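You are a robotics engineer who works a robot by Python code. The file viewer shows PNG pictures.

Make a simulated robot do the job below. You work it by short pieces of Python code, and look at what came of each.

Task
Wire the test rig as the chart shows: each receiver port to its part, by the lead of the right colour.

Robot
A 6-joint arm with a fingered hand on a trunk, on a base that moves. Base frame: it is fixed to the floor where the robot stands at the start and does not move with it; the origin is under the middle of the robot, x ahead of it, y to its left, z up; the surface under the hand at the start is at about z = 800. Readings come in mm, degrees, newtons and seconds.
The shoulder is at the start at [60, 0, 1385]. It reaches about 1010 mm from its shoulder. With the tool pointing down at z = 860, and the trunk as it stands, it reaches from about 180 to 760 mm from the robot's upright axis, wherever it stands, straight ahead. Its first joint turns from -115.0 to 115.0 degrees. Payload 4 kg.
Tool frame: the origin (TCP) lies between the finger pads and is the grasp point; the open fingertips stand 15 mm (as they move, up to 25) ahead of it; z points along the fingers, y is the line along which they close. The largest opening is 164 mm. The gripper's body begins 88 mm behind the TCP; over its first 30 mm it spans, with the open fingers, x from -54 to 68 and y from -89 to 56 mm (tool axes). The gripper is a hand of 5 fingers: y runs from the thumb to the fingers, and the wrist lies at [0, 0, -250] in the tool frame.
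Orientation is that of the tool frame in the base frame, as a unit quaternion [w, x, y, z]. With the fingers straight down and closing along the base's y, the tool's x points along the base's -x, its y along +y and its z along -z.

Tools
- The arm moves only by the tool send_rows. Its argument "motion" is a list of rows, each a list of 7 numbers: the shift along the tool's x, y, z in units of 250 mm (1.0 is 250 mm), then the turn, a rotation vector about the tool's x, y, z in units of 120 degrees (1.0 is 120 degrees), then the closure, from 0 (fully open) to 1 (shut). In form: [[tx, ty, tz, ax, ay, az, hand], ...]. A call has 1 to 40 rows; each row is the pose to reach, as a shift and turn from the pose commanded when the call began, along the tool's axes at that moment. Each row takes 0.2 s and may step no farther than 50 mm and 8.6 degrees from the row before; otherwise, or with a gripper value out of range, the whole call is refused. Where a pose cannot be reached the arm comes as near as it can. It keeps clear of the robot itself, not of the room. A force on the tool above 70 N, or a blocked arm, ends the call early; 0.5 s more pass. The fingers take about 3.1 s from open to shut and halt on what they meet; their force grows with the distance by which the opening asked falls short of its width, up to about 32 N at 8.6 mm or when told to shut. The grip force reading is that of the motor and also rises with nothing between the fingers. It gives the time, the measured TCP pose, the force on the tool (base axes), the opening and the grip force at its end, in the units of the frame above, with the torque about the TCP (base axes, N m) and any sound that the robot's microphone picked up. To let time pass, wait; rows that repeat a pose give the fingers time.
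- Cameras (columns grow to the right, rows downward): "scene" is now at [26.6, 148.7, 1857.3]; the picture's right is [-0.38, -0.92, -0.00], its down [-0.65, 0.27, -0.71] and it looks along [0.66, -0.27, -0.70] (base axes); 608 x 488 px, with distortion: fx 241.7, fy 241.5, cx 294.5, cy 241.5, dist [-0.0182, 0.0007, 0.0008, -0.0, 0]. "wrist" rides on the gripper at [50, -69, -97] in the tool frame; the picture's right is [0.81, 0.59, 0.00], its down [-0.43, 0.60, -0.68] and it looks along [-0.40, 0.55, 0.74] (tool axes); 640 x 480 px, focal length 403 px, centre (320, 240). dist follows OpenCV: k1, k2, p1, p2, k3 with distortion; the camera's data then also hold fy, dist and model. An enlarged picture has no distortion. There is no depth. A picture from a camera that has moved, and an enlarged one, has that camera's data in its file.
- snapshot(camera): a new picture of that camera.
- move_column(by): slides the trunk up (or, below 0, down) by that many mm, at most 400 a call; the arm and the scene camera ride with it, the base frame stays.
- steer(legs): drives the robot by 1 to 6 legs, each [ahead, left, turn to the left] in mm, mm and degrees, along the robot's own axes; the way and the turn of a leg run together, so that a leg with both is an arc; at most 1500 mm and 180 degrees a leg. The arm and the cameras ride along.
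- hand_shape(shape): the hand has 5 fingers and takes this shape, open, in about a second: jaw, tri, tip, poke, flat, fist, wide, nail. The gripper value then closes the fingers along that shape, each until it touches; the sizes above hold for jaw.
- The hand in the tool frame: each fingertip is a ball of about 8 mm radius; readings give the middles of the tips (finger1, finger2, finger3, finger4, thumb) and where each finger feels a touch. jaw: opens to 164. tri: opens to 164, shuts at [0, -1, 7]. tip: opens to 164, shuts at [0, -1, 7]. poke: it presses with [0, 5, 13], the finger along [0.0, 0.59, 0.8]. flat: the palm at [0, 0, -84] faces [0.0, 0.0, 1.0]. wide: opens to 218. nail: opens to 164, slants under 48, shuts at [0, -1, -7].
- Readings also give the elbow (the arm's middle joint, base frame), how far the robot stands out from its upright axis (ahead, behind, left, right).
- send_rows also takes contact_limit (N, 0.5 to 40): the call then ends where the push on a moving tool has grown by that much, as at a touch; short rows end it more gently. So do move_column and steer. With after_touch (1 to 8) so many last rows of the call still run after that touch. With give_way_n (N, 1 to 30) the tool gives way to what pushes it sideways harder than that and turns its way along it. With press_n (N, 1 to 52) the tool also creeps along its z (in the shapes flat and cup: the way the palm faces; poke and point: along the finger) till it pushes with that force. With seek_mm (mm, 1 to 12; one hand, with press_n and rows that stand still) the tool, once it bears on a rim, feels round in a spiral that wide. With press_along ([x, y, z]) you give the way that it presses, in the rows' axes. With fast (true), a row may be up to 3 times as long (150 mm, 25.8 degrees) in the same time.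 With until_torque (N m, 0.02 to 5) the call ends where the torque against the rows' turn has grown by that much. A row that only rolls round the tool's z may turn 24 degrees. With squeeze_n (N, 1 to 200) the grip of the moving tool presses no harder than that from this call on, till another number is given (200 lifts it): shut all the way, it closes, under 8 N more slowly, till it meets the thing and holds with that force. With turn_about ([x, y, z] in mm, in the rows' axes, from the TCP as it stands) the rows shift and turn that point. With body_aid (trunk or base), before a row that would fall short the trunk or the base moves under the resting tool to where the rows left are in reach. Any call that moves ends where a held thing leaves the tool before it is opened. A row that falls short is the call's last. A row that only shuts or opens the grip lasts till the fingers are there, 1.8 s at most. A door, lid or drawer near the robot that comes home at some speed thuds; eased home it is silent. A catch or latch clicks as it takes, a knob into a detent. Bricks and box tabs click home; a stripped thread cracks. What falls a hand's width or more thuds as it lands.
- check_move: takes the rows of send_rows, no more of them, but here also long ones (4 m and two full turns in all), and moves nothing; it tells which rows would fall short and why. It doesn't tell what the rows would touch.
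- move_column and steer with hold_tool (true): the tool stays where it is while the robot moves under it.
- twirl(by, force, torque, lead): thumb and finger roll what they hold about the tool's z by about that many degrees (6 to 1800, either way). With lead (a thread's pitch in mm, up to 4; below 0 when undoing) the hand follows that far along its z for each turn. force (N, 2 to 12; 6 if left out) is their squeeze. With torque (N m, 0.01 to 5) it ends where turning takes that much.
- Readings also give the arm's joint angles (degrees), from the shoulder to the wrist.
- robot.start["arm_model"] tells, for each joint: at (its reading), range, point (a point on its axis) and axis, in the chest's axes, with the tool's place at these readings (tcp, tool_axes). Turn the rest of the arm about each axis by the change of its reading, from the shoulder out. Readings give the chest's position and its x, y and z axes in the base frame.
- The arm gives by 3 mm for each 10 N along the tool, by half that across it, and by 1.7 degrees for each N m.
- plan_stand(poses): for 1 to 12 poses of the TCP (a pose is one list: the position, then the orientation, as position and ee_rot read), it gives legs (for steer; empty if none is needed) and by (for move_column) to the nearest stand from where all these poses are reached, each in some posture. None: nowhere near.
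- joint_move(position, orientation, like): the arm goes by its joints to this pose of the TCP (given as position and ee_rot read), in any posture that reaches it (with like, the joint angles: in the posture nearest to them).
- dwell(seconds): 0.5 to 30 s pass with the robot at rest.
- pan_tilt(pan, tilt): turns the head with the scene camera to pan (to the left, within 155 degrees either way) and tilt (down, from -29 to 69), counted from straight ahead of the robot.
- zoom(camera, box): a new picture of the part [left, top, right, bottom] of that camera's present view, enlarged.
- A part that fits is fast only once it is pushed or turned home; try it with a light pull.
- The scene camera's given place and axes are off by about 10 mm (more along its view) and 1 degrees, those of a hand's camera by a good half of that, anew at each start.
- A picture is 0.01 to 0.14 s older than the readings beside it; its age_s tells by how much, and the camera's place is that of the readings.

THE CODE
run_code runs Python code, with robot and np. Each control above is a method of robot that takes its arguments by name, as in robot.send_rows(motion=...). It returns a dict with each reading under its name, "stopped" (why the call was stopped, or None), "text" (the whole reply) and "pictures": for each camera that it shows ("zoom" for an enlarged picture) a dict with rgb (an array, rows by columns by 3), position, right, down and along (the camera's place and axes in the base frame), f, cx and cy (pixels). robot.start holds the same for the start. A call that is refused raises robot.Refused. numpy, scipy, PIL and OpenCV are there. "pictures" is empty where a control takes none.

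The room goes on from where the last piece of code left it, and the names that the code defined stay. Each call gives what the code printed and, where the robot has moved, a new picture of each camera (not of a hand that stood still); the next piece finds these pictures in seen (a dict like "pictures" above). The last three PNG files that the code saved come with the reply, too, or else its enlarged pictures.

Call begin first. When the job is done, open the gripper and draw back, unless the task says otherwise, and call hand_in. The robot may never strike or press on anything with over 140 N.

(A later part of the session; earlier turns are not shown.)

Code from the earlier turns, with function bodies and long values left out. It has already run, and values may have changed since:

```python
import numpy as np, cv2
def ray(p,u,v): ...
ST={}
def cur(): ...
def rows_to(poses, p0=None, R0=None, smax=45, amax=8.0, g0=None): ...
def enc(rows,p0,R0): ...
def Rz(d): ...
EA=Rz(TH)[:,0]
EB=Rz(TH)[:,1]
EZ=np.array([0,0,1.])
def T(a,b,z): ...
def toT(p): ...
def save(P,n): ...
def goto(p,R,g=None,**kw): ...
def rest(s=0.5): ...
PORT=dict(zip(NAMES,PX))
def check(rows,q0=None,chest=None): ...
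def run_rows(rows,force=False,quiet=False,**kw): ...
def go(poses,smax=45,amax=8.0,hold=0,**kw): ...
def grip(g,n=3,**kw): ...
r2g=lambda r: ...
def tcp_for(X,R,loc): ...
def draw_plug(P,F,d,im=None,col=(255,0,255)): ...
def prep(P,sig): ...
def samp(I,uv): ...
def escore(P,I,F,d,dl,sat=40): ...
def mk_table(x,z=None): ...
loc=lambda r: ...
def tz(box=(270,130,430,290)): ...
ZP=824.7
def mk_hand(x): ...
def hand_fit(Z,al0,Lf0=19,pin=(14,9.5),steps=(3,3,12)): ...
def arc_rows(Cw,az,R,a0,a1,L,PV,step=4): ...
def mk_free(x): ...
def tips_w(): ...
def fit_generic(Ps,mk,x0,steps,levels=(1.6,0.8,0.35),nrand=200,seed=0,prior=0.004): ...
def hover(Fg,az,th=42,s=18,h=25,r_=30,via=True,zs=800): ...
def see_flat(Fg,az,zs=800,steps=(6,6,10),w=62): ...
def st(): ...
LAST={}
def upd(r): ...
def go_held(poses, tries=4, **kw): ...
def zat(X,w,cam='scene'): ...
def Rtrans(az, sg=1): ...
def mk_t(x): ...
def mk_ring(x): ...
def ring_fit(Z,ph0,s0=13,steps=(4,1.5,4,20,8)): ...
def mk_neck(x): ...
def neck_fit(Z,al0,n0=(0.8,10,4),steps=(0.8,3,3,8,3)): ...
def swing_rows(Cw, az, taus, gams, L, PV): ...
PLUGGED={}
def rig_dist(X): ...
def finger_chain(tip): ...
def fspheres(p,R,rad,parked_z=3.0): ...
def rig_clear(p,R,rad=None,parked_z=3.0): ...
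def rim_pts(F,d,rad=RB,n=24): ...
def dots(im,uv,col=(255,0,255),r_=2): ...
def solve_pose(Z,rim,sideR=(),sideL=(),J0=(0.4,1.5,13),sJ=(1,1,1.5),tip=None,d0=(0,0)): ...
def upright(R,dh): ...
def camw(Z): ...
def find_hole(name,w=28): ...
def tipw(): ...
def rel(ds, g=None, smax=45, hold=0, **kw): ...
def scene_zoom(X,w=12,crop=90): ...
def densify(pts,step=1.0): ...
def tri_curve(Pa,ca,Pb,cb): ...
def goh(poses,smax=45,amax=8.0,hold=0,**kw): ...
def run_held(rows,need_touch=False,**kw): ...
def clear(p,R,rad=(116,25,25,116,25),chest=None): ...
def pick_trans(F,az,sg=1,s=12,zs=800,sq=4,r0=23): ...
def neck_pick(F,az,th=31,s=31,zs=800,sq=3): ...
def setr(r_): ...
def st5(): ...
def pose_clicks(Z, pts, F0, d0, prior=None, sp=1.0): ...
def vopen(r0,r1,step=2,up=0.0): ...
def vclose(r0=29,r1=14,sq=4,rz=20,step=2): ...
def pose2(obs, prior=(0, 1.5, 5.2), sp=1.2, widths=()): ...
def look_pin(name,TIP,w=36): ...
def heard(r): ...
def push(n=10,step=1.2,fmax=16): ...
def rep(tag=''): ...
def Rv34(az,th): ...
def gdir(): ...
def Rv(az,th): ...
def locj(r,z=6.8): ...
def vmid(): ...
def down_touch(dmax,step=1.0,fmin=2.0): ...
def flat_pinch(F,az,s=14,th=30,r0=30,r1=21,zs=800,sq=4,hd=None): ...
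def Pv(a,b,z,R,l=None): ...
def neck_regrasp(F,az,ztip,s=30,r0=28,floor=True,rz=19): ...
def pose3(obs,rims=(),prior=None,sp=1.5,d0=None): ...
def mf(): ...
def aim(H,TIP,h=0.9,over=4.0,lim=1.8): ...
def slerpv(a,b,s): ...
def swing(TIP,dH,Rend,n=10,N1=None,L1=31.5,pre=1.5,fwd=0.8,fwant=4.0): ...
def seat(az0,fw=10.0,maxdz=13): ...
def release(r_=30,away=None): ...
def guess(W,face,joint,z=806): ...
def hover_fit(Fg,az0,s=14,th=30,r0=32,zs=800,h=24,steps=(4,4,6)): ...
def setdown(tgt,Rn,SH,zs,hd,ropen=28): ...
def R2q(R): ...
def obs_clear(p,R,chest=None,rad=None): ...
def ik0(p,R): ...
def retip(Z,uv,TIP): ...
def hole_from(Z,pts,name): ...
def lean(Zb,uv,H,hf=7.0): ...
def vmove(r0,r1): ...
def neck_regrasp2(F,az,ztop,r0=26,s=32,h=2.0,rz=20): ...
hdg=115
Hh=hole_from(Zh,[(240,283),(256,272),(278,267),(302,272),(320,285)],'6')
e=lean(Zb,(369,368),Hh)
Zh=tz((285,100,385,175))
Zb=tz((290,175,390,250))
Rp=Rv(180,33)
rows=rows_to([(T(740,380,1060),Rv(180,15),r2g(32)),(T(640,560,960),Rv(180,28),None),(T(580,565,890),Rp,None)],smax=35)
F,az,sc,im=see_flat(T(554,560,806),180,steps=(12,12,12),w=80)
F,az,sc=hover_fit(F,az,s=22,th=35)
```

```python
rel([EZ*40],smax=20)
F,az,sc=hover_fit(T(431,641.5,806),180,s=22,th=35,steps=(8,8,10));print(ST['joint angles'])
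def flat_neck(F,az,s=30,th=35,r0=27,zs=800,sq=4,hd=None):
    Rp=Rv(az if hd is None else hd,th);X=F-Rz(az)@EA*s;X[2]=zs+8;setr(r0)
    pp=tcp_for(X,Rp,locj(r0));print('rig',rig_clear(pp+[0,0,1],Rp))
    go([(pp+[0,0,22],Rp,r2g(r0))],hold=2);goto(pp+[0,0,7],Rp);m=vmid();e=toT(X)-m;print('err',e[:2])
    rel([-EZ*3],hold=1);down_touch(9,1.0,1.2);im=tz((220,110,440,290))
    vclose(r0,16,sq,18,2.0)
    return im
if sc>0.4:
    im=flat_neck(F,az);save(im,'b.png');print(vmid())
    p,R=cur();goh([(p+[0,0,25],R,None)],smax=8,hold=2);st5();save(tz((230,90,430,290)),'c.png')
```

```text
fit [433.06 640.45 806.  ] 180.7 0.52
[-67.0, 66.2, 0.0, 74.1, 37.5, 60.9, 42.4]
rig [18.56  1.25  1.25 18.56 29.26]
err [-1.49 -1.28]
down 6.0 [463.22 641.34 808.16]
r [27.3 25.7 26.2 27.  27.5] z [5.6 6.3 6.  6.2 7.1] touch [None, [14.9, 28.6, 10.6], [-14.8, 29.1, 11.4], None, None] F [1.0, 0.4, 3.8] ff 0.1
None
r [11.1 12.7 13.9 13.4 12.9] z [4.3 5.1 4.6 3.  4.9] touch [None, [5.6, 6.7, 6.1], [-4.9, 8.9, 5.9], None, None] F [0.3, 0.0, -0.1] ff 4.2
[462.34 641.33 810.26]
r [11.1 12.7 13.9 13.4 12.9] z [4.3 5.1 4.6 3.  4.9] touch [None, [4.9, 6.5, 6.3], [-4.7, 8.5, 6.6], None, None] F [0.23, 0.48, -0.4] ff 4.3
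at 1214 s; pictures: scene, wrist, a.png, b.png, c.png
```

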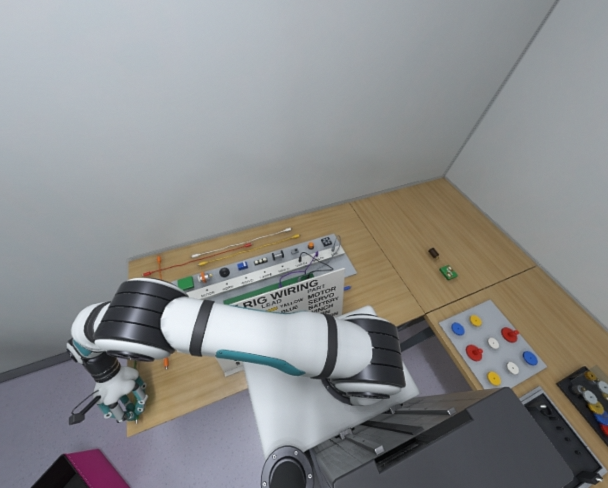

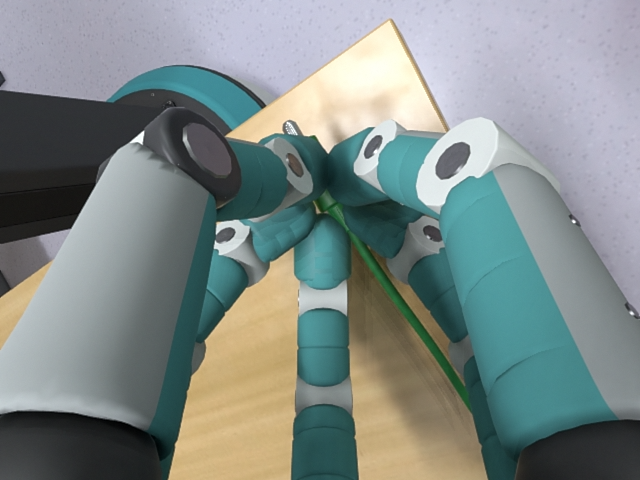

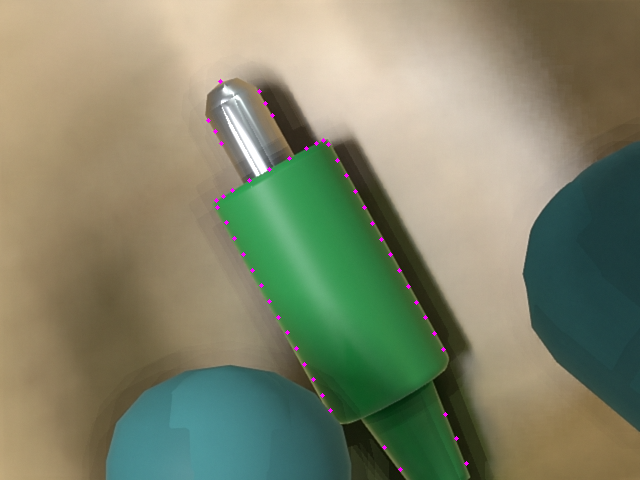

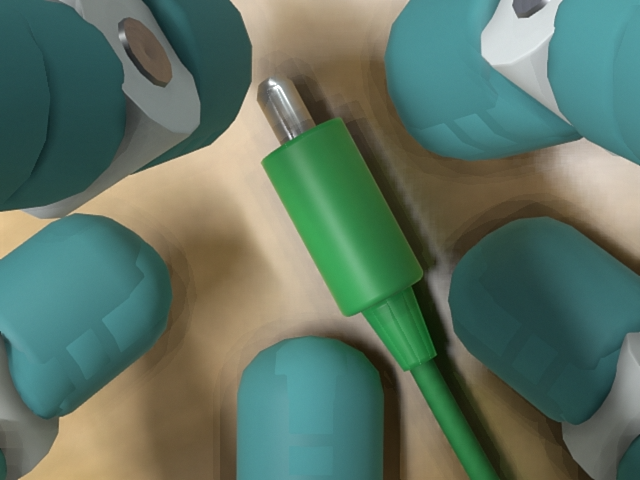

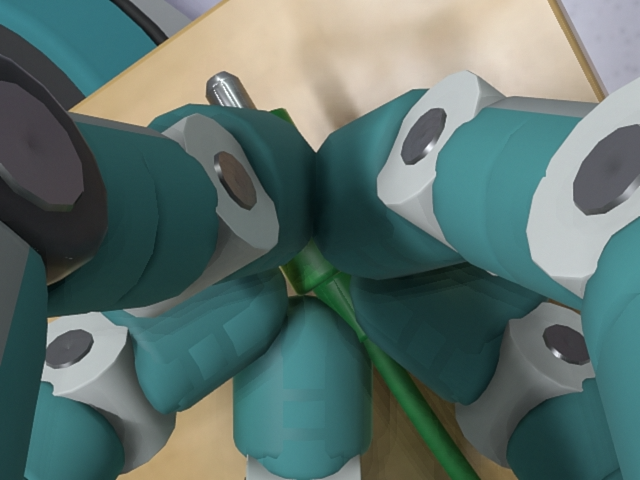

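```python
LJ=locj(13,5.2);setr(13)
poses=[Pv(520,590,900,Rv(180,25)),Pv(640,560,1010,Rv(190,5)),Pv(700,520,1090,Rv(210,-12))]
rows=rows_to(poses,smax=25);print(check(rows));run_held(rows+[rows[-1]],need_touch=True);st5()
r=upd(robot.move_column(by=222));print(r['stopped'],toT(cur()[0]));st5()
save(tz((230,90,430,290)),'c.png')
```

```text
{'ok': True, 'margin': np.float64(21.4), 'step': np.float64(4.8), 'clear': np.float64(120.5), 'q': array([-53.16,  21.92,   0.  , 104.7 ,  -6.86,  42.35,  27.82])}
r [11.1 12.7 13.9 13.4 12.9] z [4.3 5.1 4.6 3.  4.9] touch [None, [4.7, 7.3, 6.7], [-4.6, 8.3, 7.8], None, None] F [-0.2, 0.4, 0.8] ff 3.8
None [ 689.19  514.44 1313.3 ]
r [11.1 12.7 13.9 13.4 12.9] z [4.3 5.1 4.6 3.  4.9] touch [None, [5.1, 7.2, 6.0], [-4.9, 8.9, 7.0], None, None] F [0.9, -0.9, 0.4] ff 3.8
at 1223 s; pictures: scene, wrist, c.png
```

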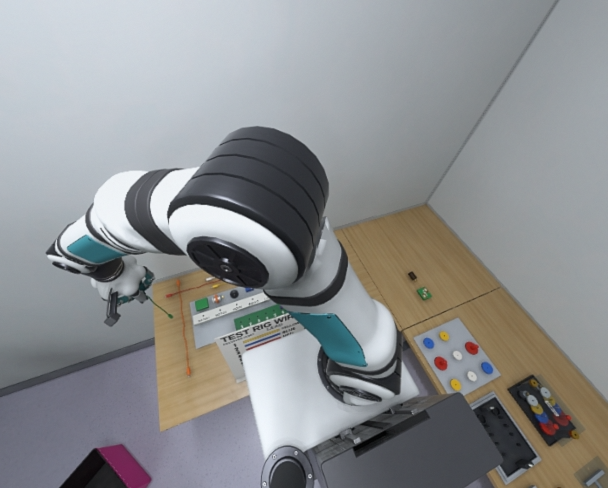

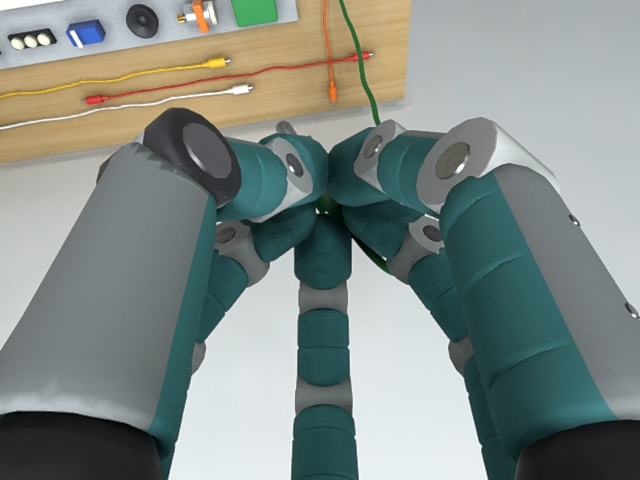

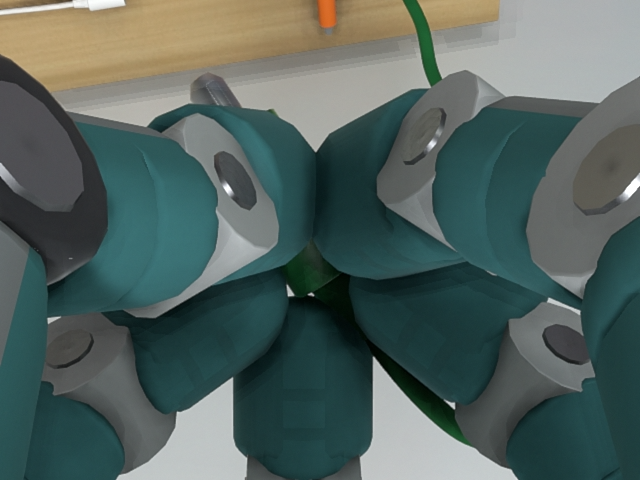

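```python
hdg=255;Ru=Rv(hdg,-10)
goh([Pv(680,440,1290,Ru)],smax=15,hold=5)
r=upd(robot.move_column(by=-70));print(r['stopped'])
goh([Pv(700,370,1200,Ru)],smax=15)
r=upd(robot.move_column(by=-152));print(r['stopped'],ST['chest position'])
R2=Rv(hdg,-18);TIP=np.array([-2,-17,29.])
poses=[Pv(745,230,960,Ru),(tcp_for(PORT['WINCH']+EZ*50+EB*20,R2,TIP),R2,None),(tcp_for(PORT['WINCH']+EZ*20,R2,TIP),R2,None)]
rows=rows_to(poses,smax=20);print(check(rows));run_held(rows+[rows[-1]]*2,need_touch=True);rest();st5();print(ST['joint angles'])
Za=tz((245,85,355,167));Zb=tz((280,175,380,250));save(Za,'a.png');save(Zb,'b.png')
```

```text
None
the held thing left the tool; the commanded pose is now the measured one [283.7, -29.0, 1345.5]
{'ok': True, 'margin': np.float64(20.6), 'step': np.float64(9.9), 'clear': np.float64(71.0), 'q': array([   7.32,   56.5 ,    0.  ,  114.25,   70.02,   19.09, -150.88])}
(resumed) True
r [11.1 12.7 13.9 11.5 12.9] z [4.3 5.1 4.6 4.2 4.9] touch [None, [4.6, 7.7, 6.3], [-4.4, 7.7, 6.9], None, None] F [0.12, 0.08, 0.09] ff 3.6
[7.2, 56.2, 0.0, 114.4, 69.8, 19.2, -150.5]
at 1237 s; pictures: scene, wrist, a.png, b.png
```

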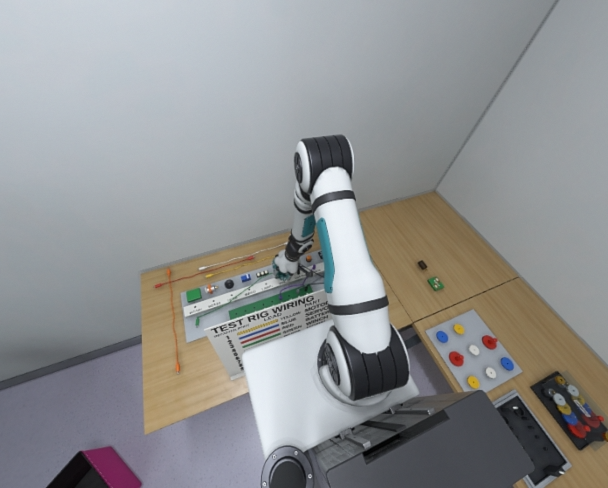

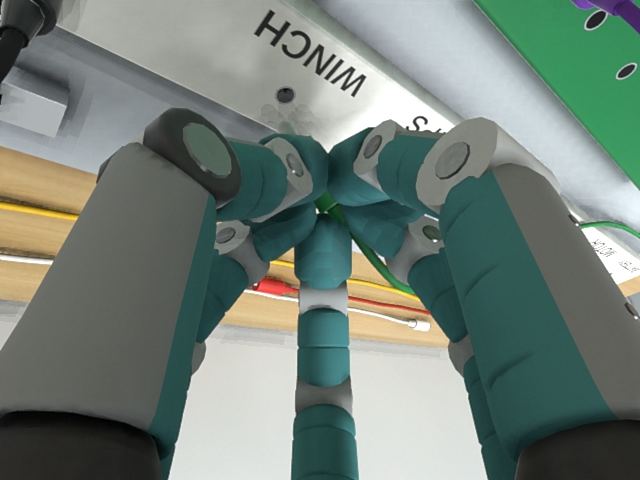

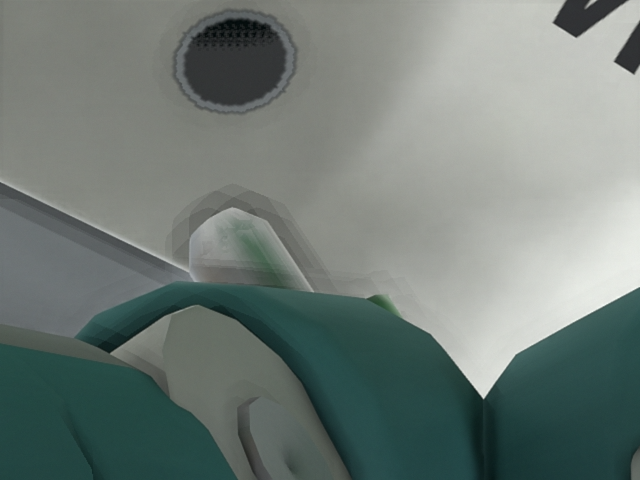

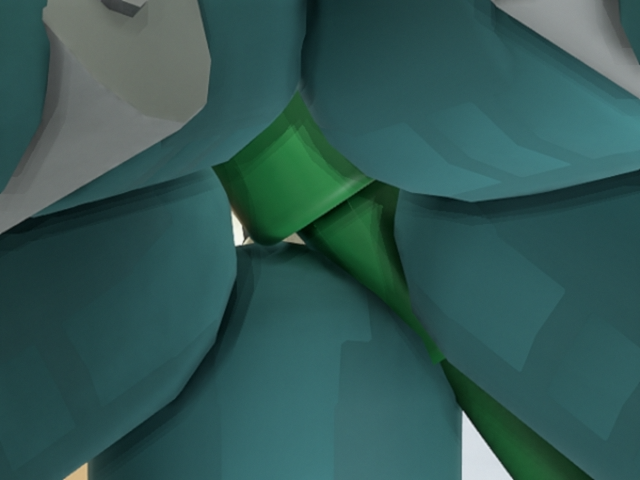

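```python
F,d=pose3([(Za,6.9,(233,250)),(Zb,-24,(335,200)),(Zb,-34,(442,362))],prior=gdir()*10.5+[0,0,5.6],sp=1.0)
TIP=F+6.9*d;dH=d.copy()
def column_to(z,hold=False):
    for i in range(5):
        dz=z-ST['chest position'][2]
        if abs(dz)<15: break
        r=upd(robot.move_column(by=float(np.clip(dz,-400,400)),hold_tool=hold))
        if r['stopped']: print(r['stopped'][:50])
column_to(1236,True);print(ST['joint angles'])
H,im=find_hole('WINCH');p,R=cur();rel([H+EZ*10-(p+R@TIP)],smax=8,hold=2);rest()
Z,W,H=look_pin('WINCH',TIP);st5()
```

```text
F [ -1.63 -15.02  21.84] d [-0.05 -0.84  0.54] tilt 57.0 tip [ -1.96 -20.8   25.59] J [ 0.01 13.46  3.33] res 1.07
[7.2, 39.2, 0.0, 122.2, 49.4, 24.0, -128.7]
hole WINCH [ 0.17 -0.79  3.25] 0.55
hole [-0.81 -0.5 ] 0.59 tip px [319.59 309.59]
r [11.1 12.7 13.9 11.5 12.9] z [4.3 5.1 4.6 4.2 4.9] touch [None, [4.5, 6.0, 5.7], [-5.6, 8.2, 7.1], None, None] F [0.16, 0.64, -0.15] ff 4.1
at 1243 s; pictures: scene, wrist, a.png
```

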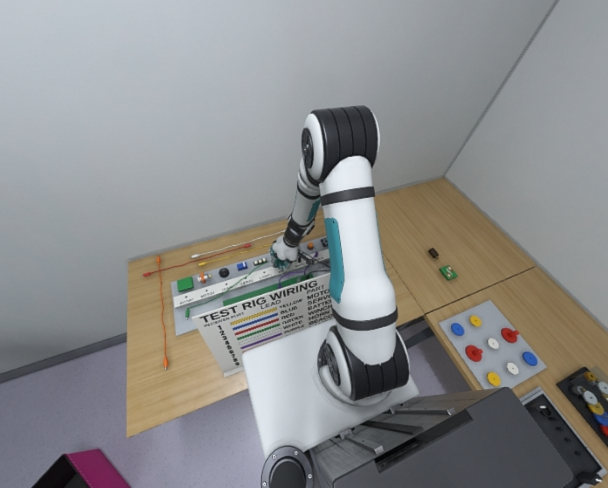

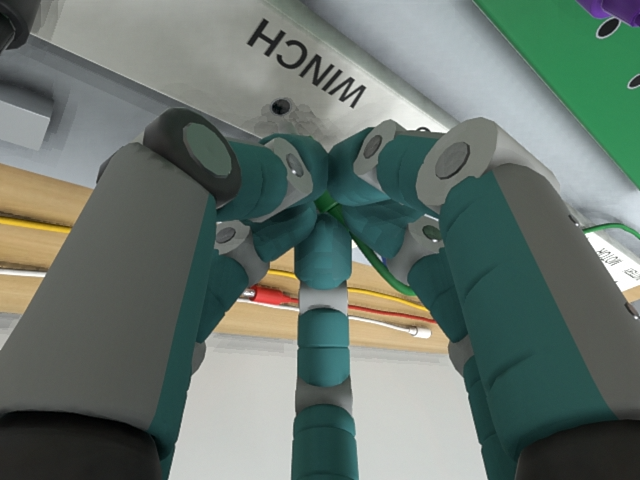

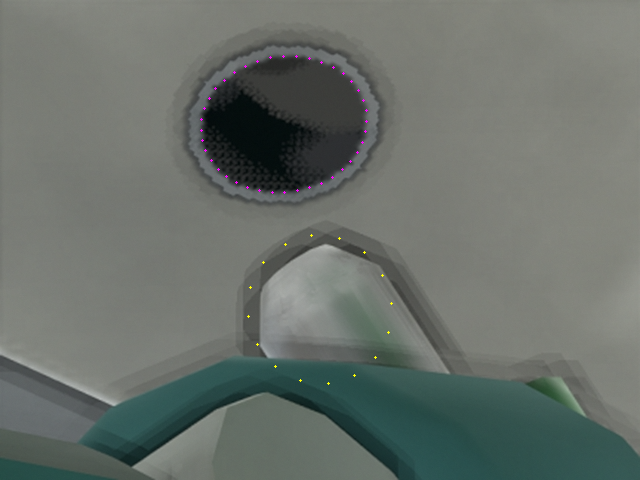

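```python
TIP=retip(Z,(325,310),TIP)
def enter(name,H,TIP,dH,Rend,n=11,off=9.5):
    p,R=cur();hz=(R@dH)*[1,1,0];hz/=np.linalg.norm(hz)
    aim(H+hz*0.5,TIP,h=0.6);Z,W,H2=look_pin(name,TIP)
    swing(TIP,dH,Rend,n=n,N1=gdir()*off+[0,0,5.5],L1=(TIP[2]-5.5)/dH[2]-0.8);st5()
    Zh=tz((285,100,385,175));save(Zh,'b.png');Zb=tz((280,175,380,250));save(Zb,'c.png');return Zh,Zb
Zh,Zb=enter('WINCH',H,TIP,dH,Rv(hdg,-12))
```

```text
t [-0.17 -0.94 -9.58] los 42.0
along 4.0 [ 0.24 -0.01  0.91]
hole [1.81 1.25] 0.43 tip px [316.1 310. ]
L0 36.9 N0 [-0.03 10.27  5.5 ]
1 [0.9 1.2 1.4] 0.7 [] 
2 [ 0.5 -0.3  0.5] 1.7 [] stopped in row 2: the held thing left th
3 [-0.2  1.5  2. ] 2.3 [] 
4 [0.1 2.8 3. ] 2.6 [] 
5 [0.9 4.4 3.7] 2.7 [] 
6 [1.2 2.7 4.2] 2.6 [] 
7 [1.3 4.5 5.2] 2.3 [] 
8 [1.4 6.5 6.4] 1.6 [] 
9 [1.3 4.9 8.6] 0.4 [] 
10 [1.2 5.1 7.9] -0.7 [] 
11 [1.8 4.4 8.3] -1.9 [] 
r [11.6 15.1 15.7 11.5 12.9] z [4.1 6.7 5.7 4.2 4.9] touch [None, [4.1, 14.2, 13.4], [-5.1, 13.1, 13.1], None, None] F [3.2, 3.5, 8.3] ff 4.4
at 1260 s; pictures: scene, wrist, a.png, b.png, c.png
```

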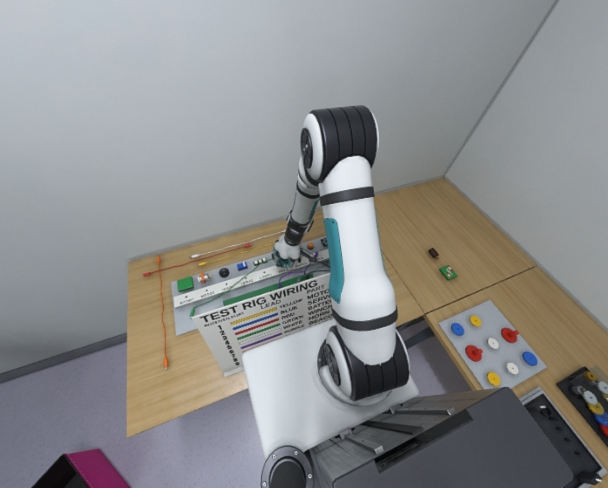

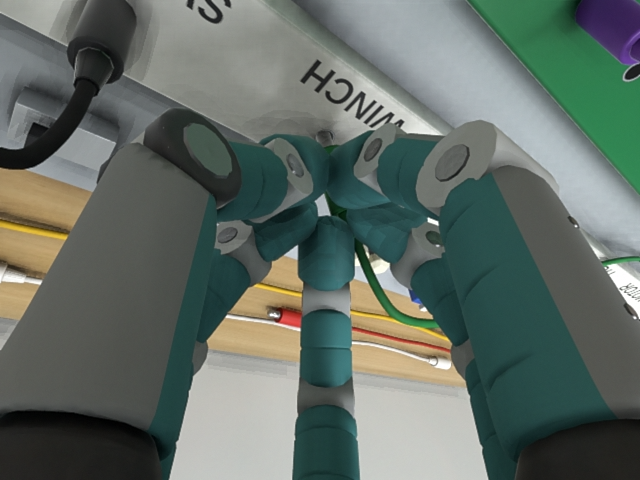

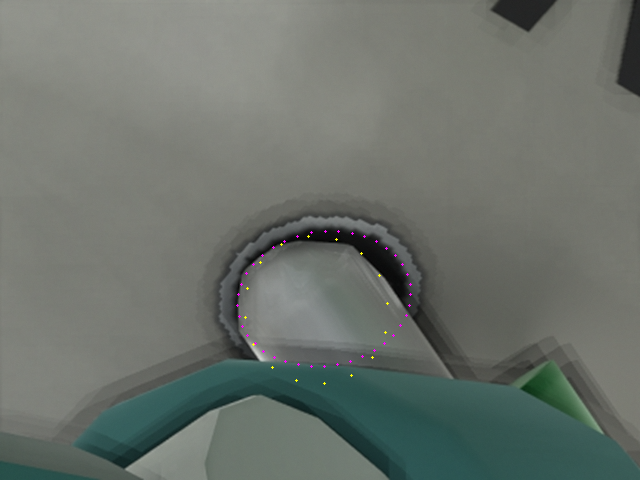

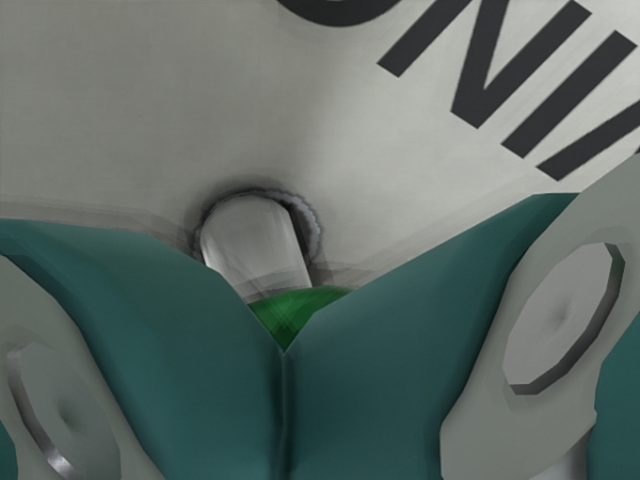

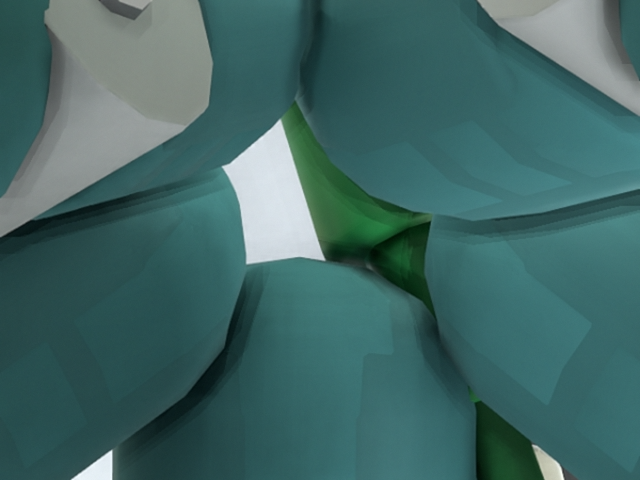

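```python
Hh=hole_from(Zh,[(205,222),(222,203),(250,195),(280,200),(305,220),(314,242)],'WINCH');p,R=cur();print(toT(Hh),R.T@(Hh-p))
Wb=camw(Zb)
for uv,L in (((410,265),30.5),((495,412),40.5)):
    o,r_=ray(Wb,*uv);r_=r_/np.linalg.norm(r_);w=o-(Hh+EZ*0.5);bq=w@r_;t_=-bq-np.sqrt(bq*bq-w@w+L*L);X=o+r_*t_;print(toT(X-Hh),R.T@(X-p))
save(zat(Hh+EZ*20,10),'a.png');print(tips_w())
```

```text
[770.59  86.18 824.7 ] [ 2.45 -3.96 39.33]
[10.44 13.97 25.52] [-3.99 17.62 18.16]
[ 8.98 16.92 36.19] [-1.8  22.45  8.34]
[[760.27  81.54 859.2 ]
 [767.46  96.25 860.29]
 [783.83  91.69 861.28]
 [781.14  74.82 858.85]
 [768.06  69.74 856.19]]
at 1262 s; pictures: a.png
```

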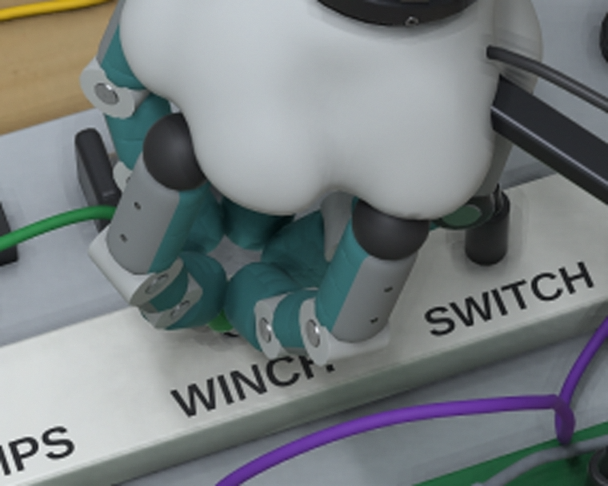

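```python
p,R=cur();JT=np.array([-1,20.5,7.5]);J0=p+R@JT;v0=J0-Hh;hz=v0*[1,1,0];hz/=np.linalg.norm(hz);L=np.linalg.norm(v0);g0=np.degrees(np.arccos(v0[2]/L));print(L,g0,toT(hz))
hz=Rz(82)@EA*0.7+hz*0.3;hz/=np.linalg.norm(hz)
pp,Rp_=p,R
for i,s_ in enumerate(np.linspace(0,1,9)[1:]):
    ga=g0+(72-g0)*s_;Rs=Rv(hdg+7*s_,-12+40*s_);Jw=Hh+(hz*np.sin(np.radians(ga))+EZ*np.cos(np.radians(ga)))*(L+min(2.5,6*s_))
    ps=Jw-Rs@JT;r=upd(robot.send_rows(motion=enc([(ps,Rs,1.0)]*2,pp,Rp_)));pp,Rp_=ps,Rs;print(i,toT(mf()).round(1),LAST.get('touch') is not None)
st5();print(vmid());save(tz((220,110,440,290)),'a.png')
```

```text
40.29261812125988 24.86232931032099 [0.45 0.89 0.  ]
0 [1.5 1.4 6.5] True
1 [1.1 2.1 6.6] True
2 [0.3 3.8 7.1] True
3 [-0.3  5.2  5.9] True
4 [0.5 5.6 6.3] True
5 [-0.2  0.7 -0.4] True
6 [-0.3  1.1  2.9] False
7 [0.3 0.9 3.2] False
r [ 9.4 10.7  6.3  9.6  9.7] z [10.8 12.2  6.9 12.   8.9] touch None F [0.6, 0.7, 3.2] ff 4.2
[775.72 112.97 839.61]
at 1271 s; pictures: scene, wrist, a.png
```

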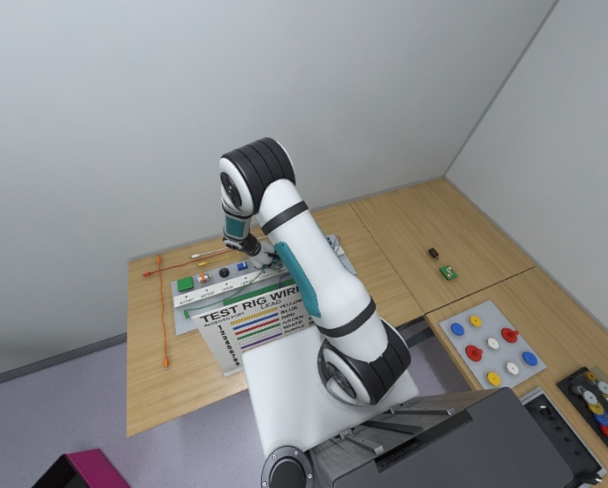

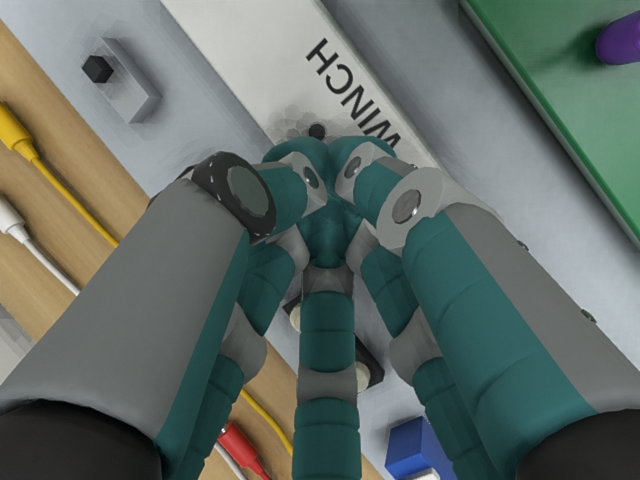

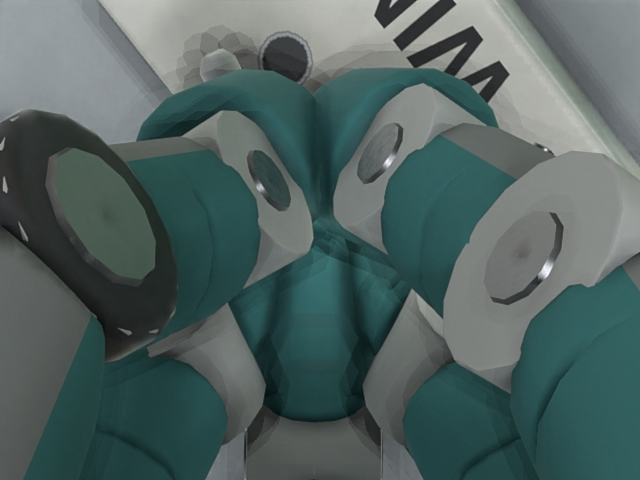

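```python
rel([EZ*6,EZ*22],smax=4,hold=1);grip(r2g(31),n=3);setr(31);rest()
F,az,sc,im=see_flat(T(778,92,ZP+6),262,zs=ZP,steps=(8,8,20),w=80);print(toT(F),az,sc);save(im,'a.png')
```

```text
[780.13  88.63 830.7 ] 257.9357784172233 0.4935096020633858
at 1276 s; pictures: scene, wrist, a.png
```

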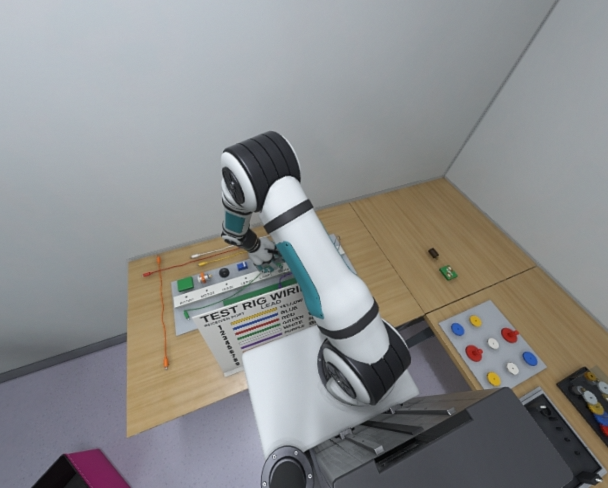

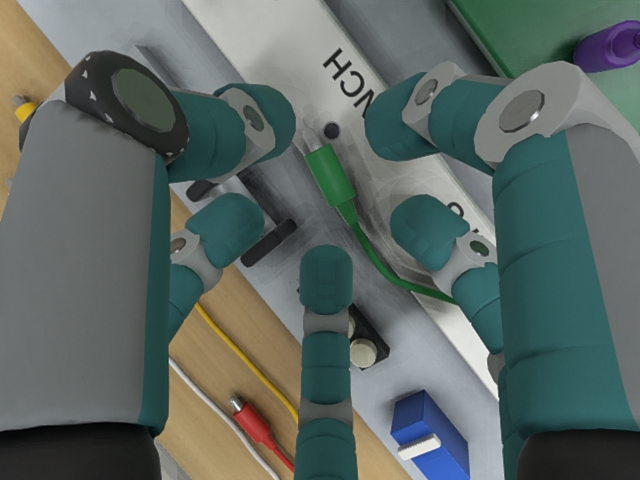

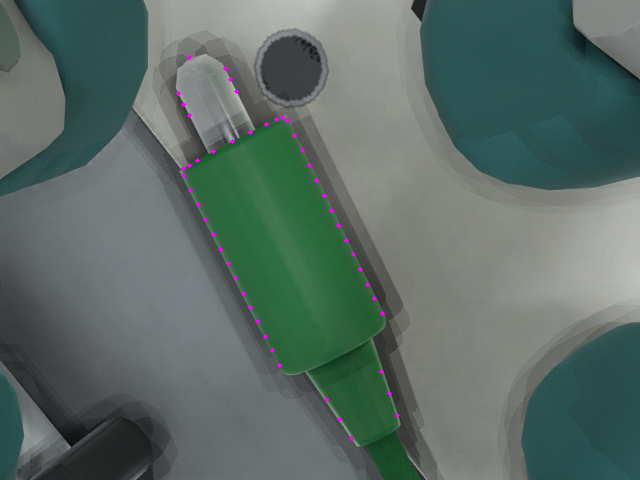

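```python
im=flat_neck(F,az,s=30,th=35,r0=24.5,zs=ZP);save(im,'a.png')
p,R=cur();goh([(p+[0,0,22],R,None)],smax=8,hold=1);st5()
LJ=locj(13,5.2);setr(13)
poses=[Pv(790,170,865,Rv(220,30)),Pv(770,215,858,Rv(182,30)),Pv(728,218,846,Rv(180,31))]
rows=rows_to(poses,smax=15);print(check(rows));run_held(rows+[rows[-1]]*2,need_touch=True);rest();st5()
save(tz((230,90,430,290)),'b.png');c,im=find_hole('3');print(toT(c),vmid())
```

```text
rig [16.96  1.25  1.07  6.09 26.67]
err [0.41 1.24]
down 6.0 [786.06 117.77 831.75]
r [23.6 23.7 23.4 24.6 24.1] z [5.7 6.1 5.9 6.8 6.9] touch [None, [13.0, 26.4, 11.2], None, None, None] F [-0.3, 0.9, 2.7] ff 0.0
None
r [10.1 15.3 14.1  8.8  7.6] z [6.4 5.3 5.2 8.  7. ] touch None F [-0.2, 0.0, 2.0] ff 0.1
r [10.1 15.6  6.6 10.6  7.6] z [6.4 6.5 8.8 8.  7. ] touch None F [-0.6, -0.8, 0.1] ff 4.0
{'ok': True, 'margin': np.float64(16.4), 'step': np.float64(6.0), 'clear': np.float64(88.7), 'q': array([-15.64,  54.64,   0.  ,  97.27,   9.46,  58.38,   8.5 ])}
r [10.1 15.6  6.6 10.2  7.6] z [6.4 6.5 8.8 8.3 7. ] touch None F [-0.38, 0.6, 0.01] ff 3.9
hole 3 [1.31 0.36 3.28] 0.63
[685.6  238.19 824.69] [726.67 221.95 844.57]
at 1291 s; pictures: scene, wrist, a.png, b.png
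```

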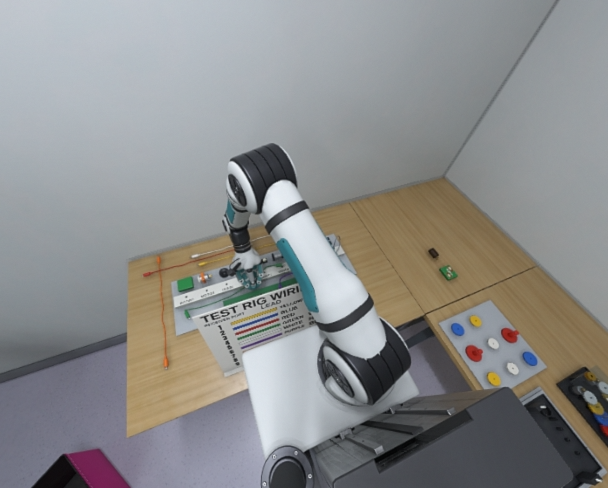

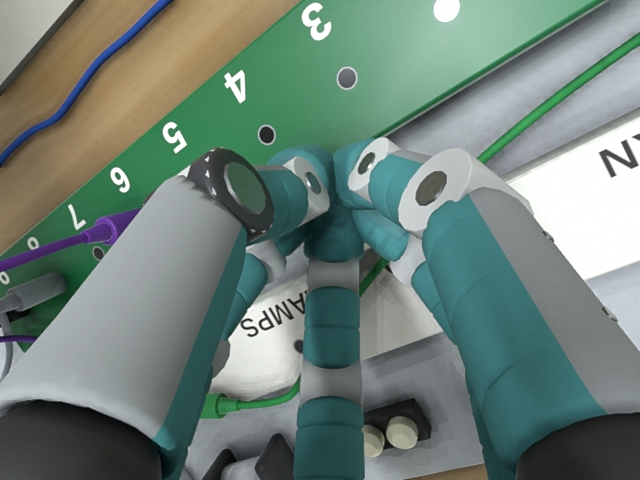

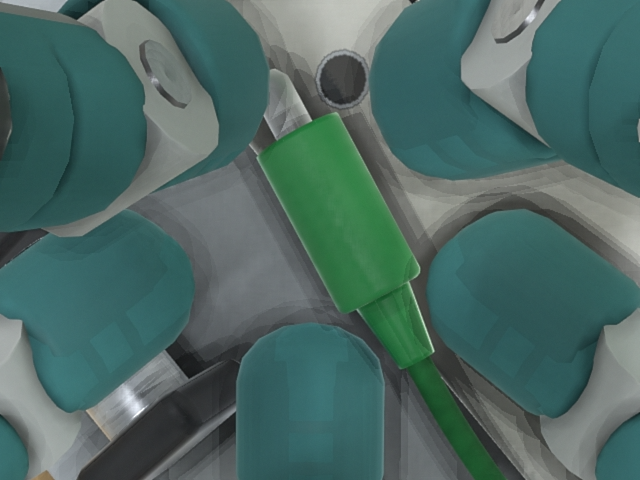

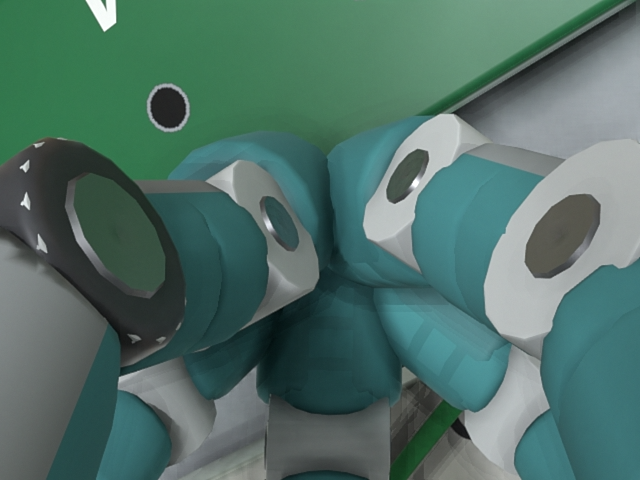

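```python
rel([EZ*25],smax=10);grip(r2g(32),n=3);setr(32)
Rp=Rv(258,30);go([(tcp_for(T(778,118,868),Rp,locj(32)),Rp,None)],smax=20,hold=2);rest()
Z1=zat(T(788,105,828),80,'wrist');save(Z1,'a.png')
```

```text
at 1296 s; pictures: scene, wrist, a.png
```

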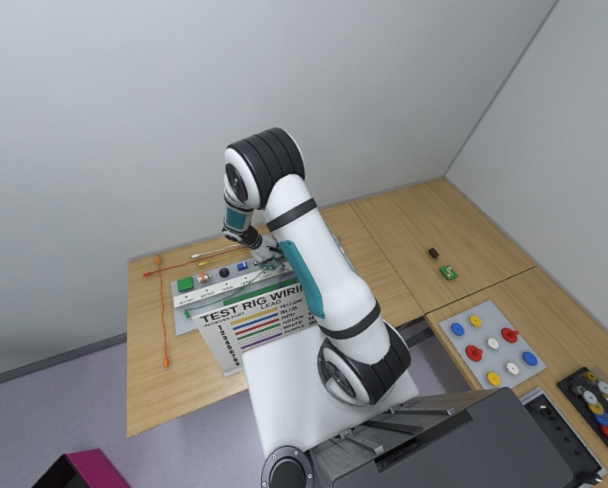

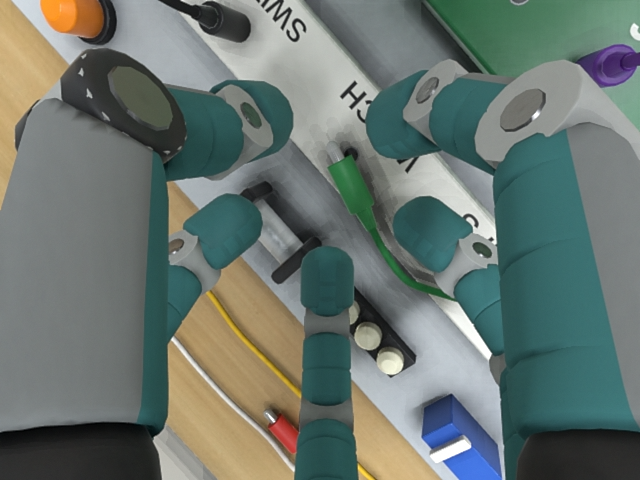

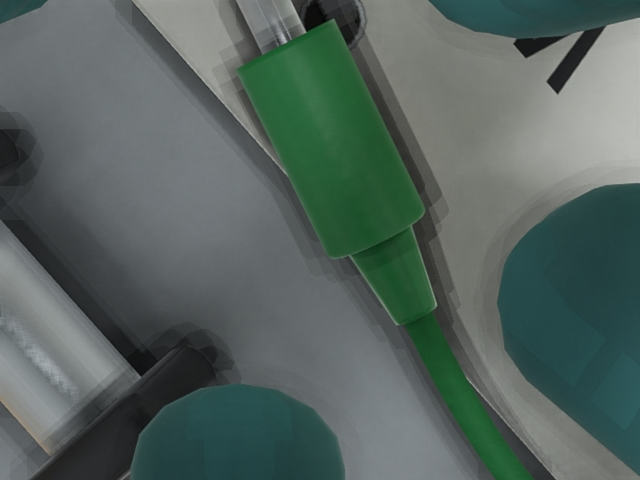

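```python
F,az,sc,im=see_flat(T(777,88,ZP+6),258,zs=ZP,steps=(5,5,10),w=80);print(toT(F),az,sc)
Rp=flat_pinch(F,az,s=18,th=27,r0=27,zs=ZP);print(vmid())
def held():
    t_=LAST.get('touch');return bool(t_) and sum(x is not None for x in t_)>=2
if held():
    p,R=cur();goh([(p+[0,0,25],R,None)],smax=8,hold=1);st5()
Zp=tz((230,130,450,295));save(Zp,'b.png')
```

```text
[775.05  85.93 830.7 ] 254.1512017235978 0.4965072778662998
rig [14.97  1.27 -4.72  7.79 23.44]
err [-0.05 -0.11]
down 6.0 [779.05 102.45 832.07]
r [26.9 25.8 26.3 25.8 26.9] z [4.8 6.5 6.2 6.6 6.6] touch [None, [11.2, 22.0, 14.8], None, None, None] F [-0.1, 1.0, 2.3] ff 0.1
None
r [21.4 20.5 22.6 19.6 22.8] z [4.2 3.3 5.5 3.9 5. ] touch [None, None, [-9.9, 18.4, 13.9], None, None] F [1.0, -0.9, -0.6] ff 4.0
[781.26 102.77 832.73]
at 1314 s; pictures: scene, wrist, b.png
```

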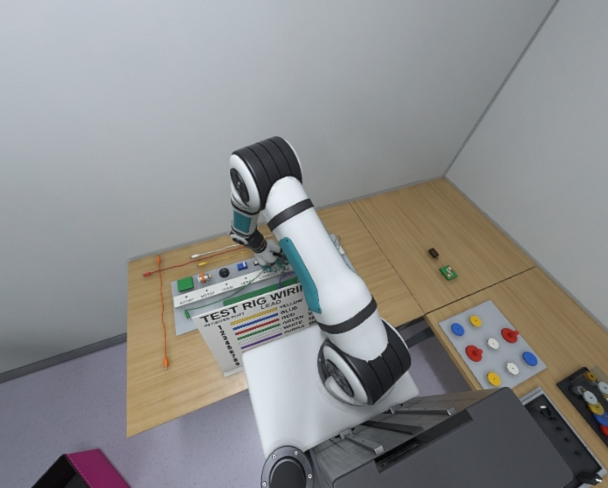

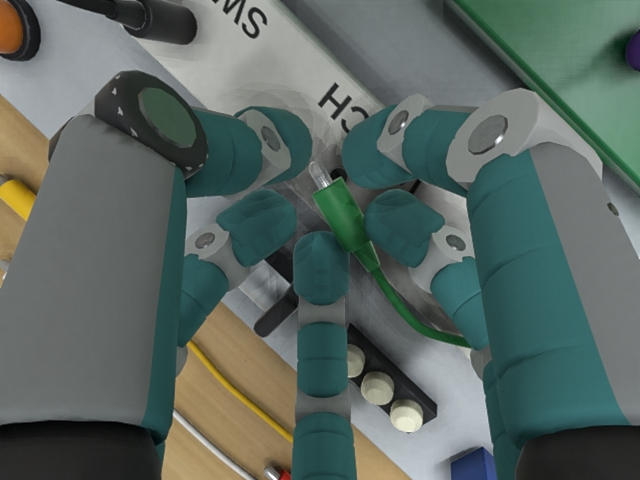

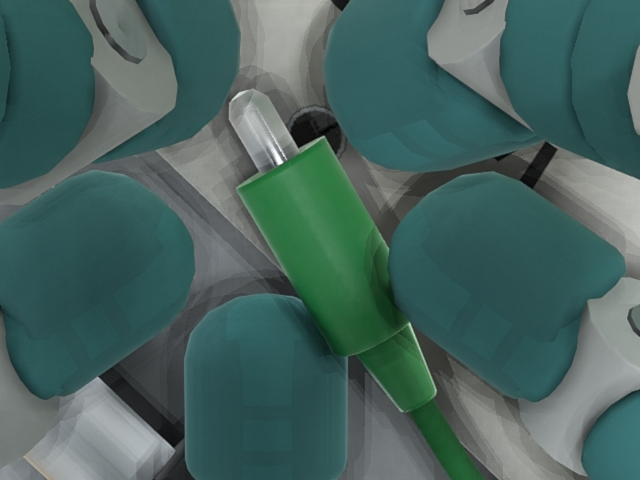

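```python
rel([EZ*1.3],hold=4);st5();rest(1.0);st5();print(vmid());save(tz((230,130,450,295)),'b.png')
```

```text
r [16.7 18.9 19.  16.2 19.8] z [4.6 4.3 5.2 3.9 4.3] touch [None, [6.4, 15.7, 7.2], [-6.2, 16.2, 7.1], None, None] F [0.02, -0.15, 0.02] ff 4.1
r [14.8 17.7 16.7 12.8 16.2] z [4.3 4.6 4.6 4.2 5.5] touch [None, [5.8, 13.9, 6.6], [-6.1, 13.9, 7.1], None, None] F [-0.13, 0.1, 0.09] ff 4.4
[778.37 101.23 836.39]
at 1319 s; pictures: scene, wrist, b.png
```

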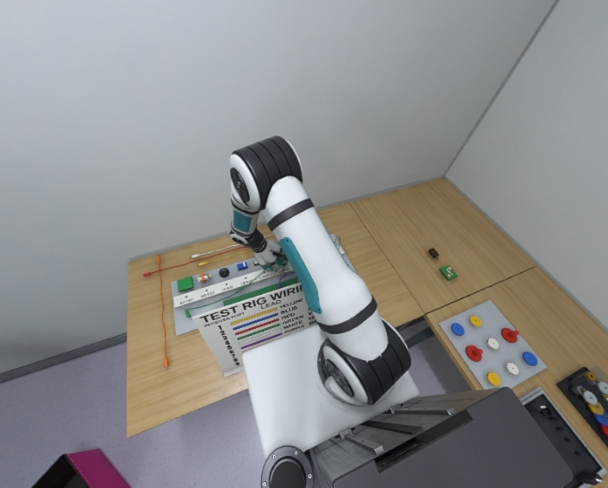

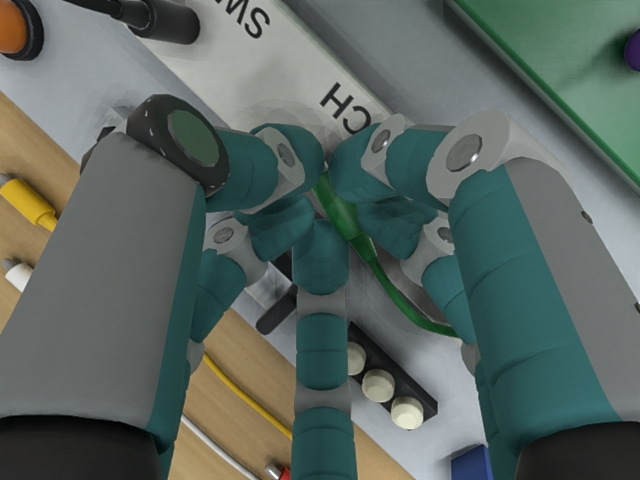

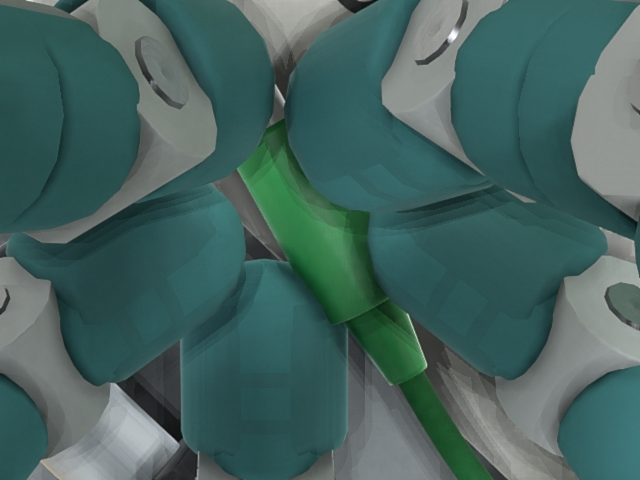

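```python
LJ=locj(16.5,5.5);setr(15);p,R=cur()
poses=[(p+[0,0,25],R,None),Pv(840,150,900,Rv(225,15)),Pv(925,200,900,Rv(185,3)),Pv(925,215,868,Rv(180,3)),Pv(830,218,866,Rv(180,20)),Pv(730,219,848,Rv(180,30))]
rows=rows_to(poses,smax=25);print(check(rows));run_held(rows+[rows[-1]]*2,need_touch=True);rest();st5()
Zp=tz((230,130,450,295));save(Zp,'b.png');save(zat(T(760,330,830),70),'a.png')
```

```text
{'ok': True, 'margin': np.float64(23.7), 'step': np.float64(6.6), 'clear': np.float64(55.2), 'q': array([-15.89,  53.52,   0.  ,  98.45,   9.42,  57.31,   8.72])}
r [ 9.9 16.1 14.4 10.1 14.2] z [4.4 5.4 6.1 3.8 5.1] touch [None, [7.1, 10.1, 7.3], [-7.1, 9.5, 7.3], None, None] F [0.05, 0.18, -0.01] ff 3.9
at 1327 s; pictures: scene, wrist, b.png, a.png
```

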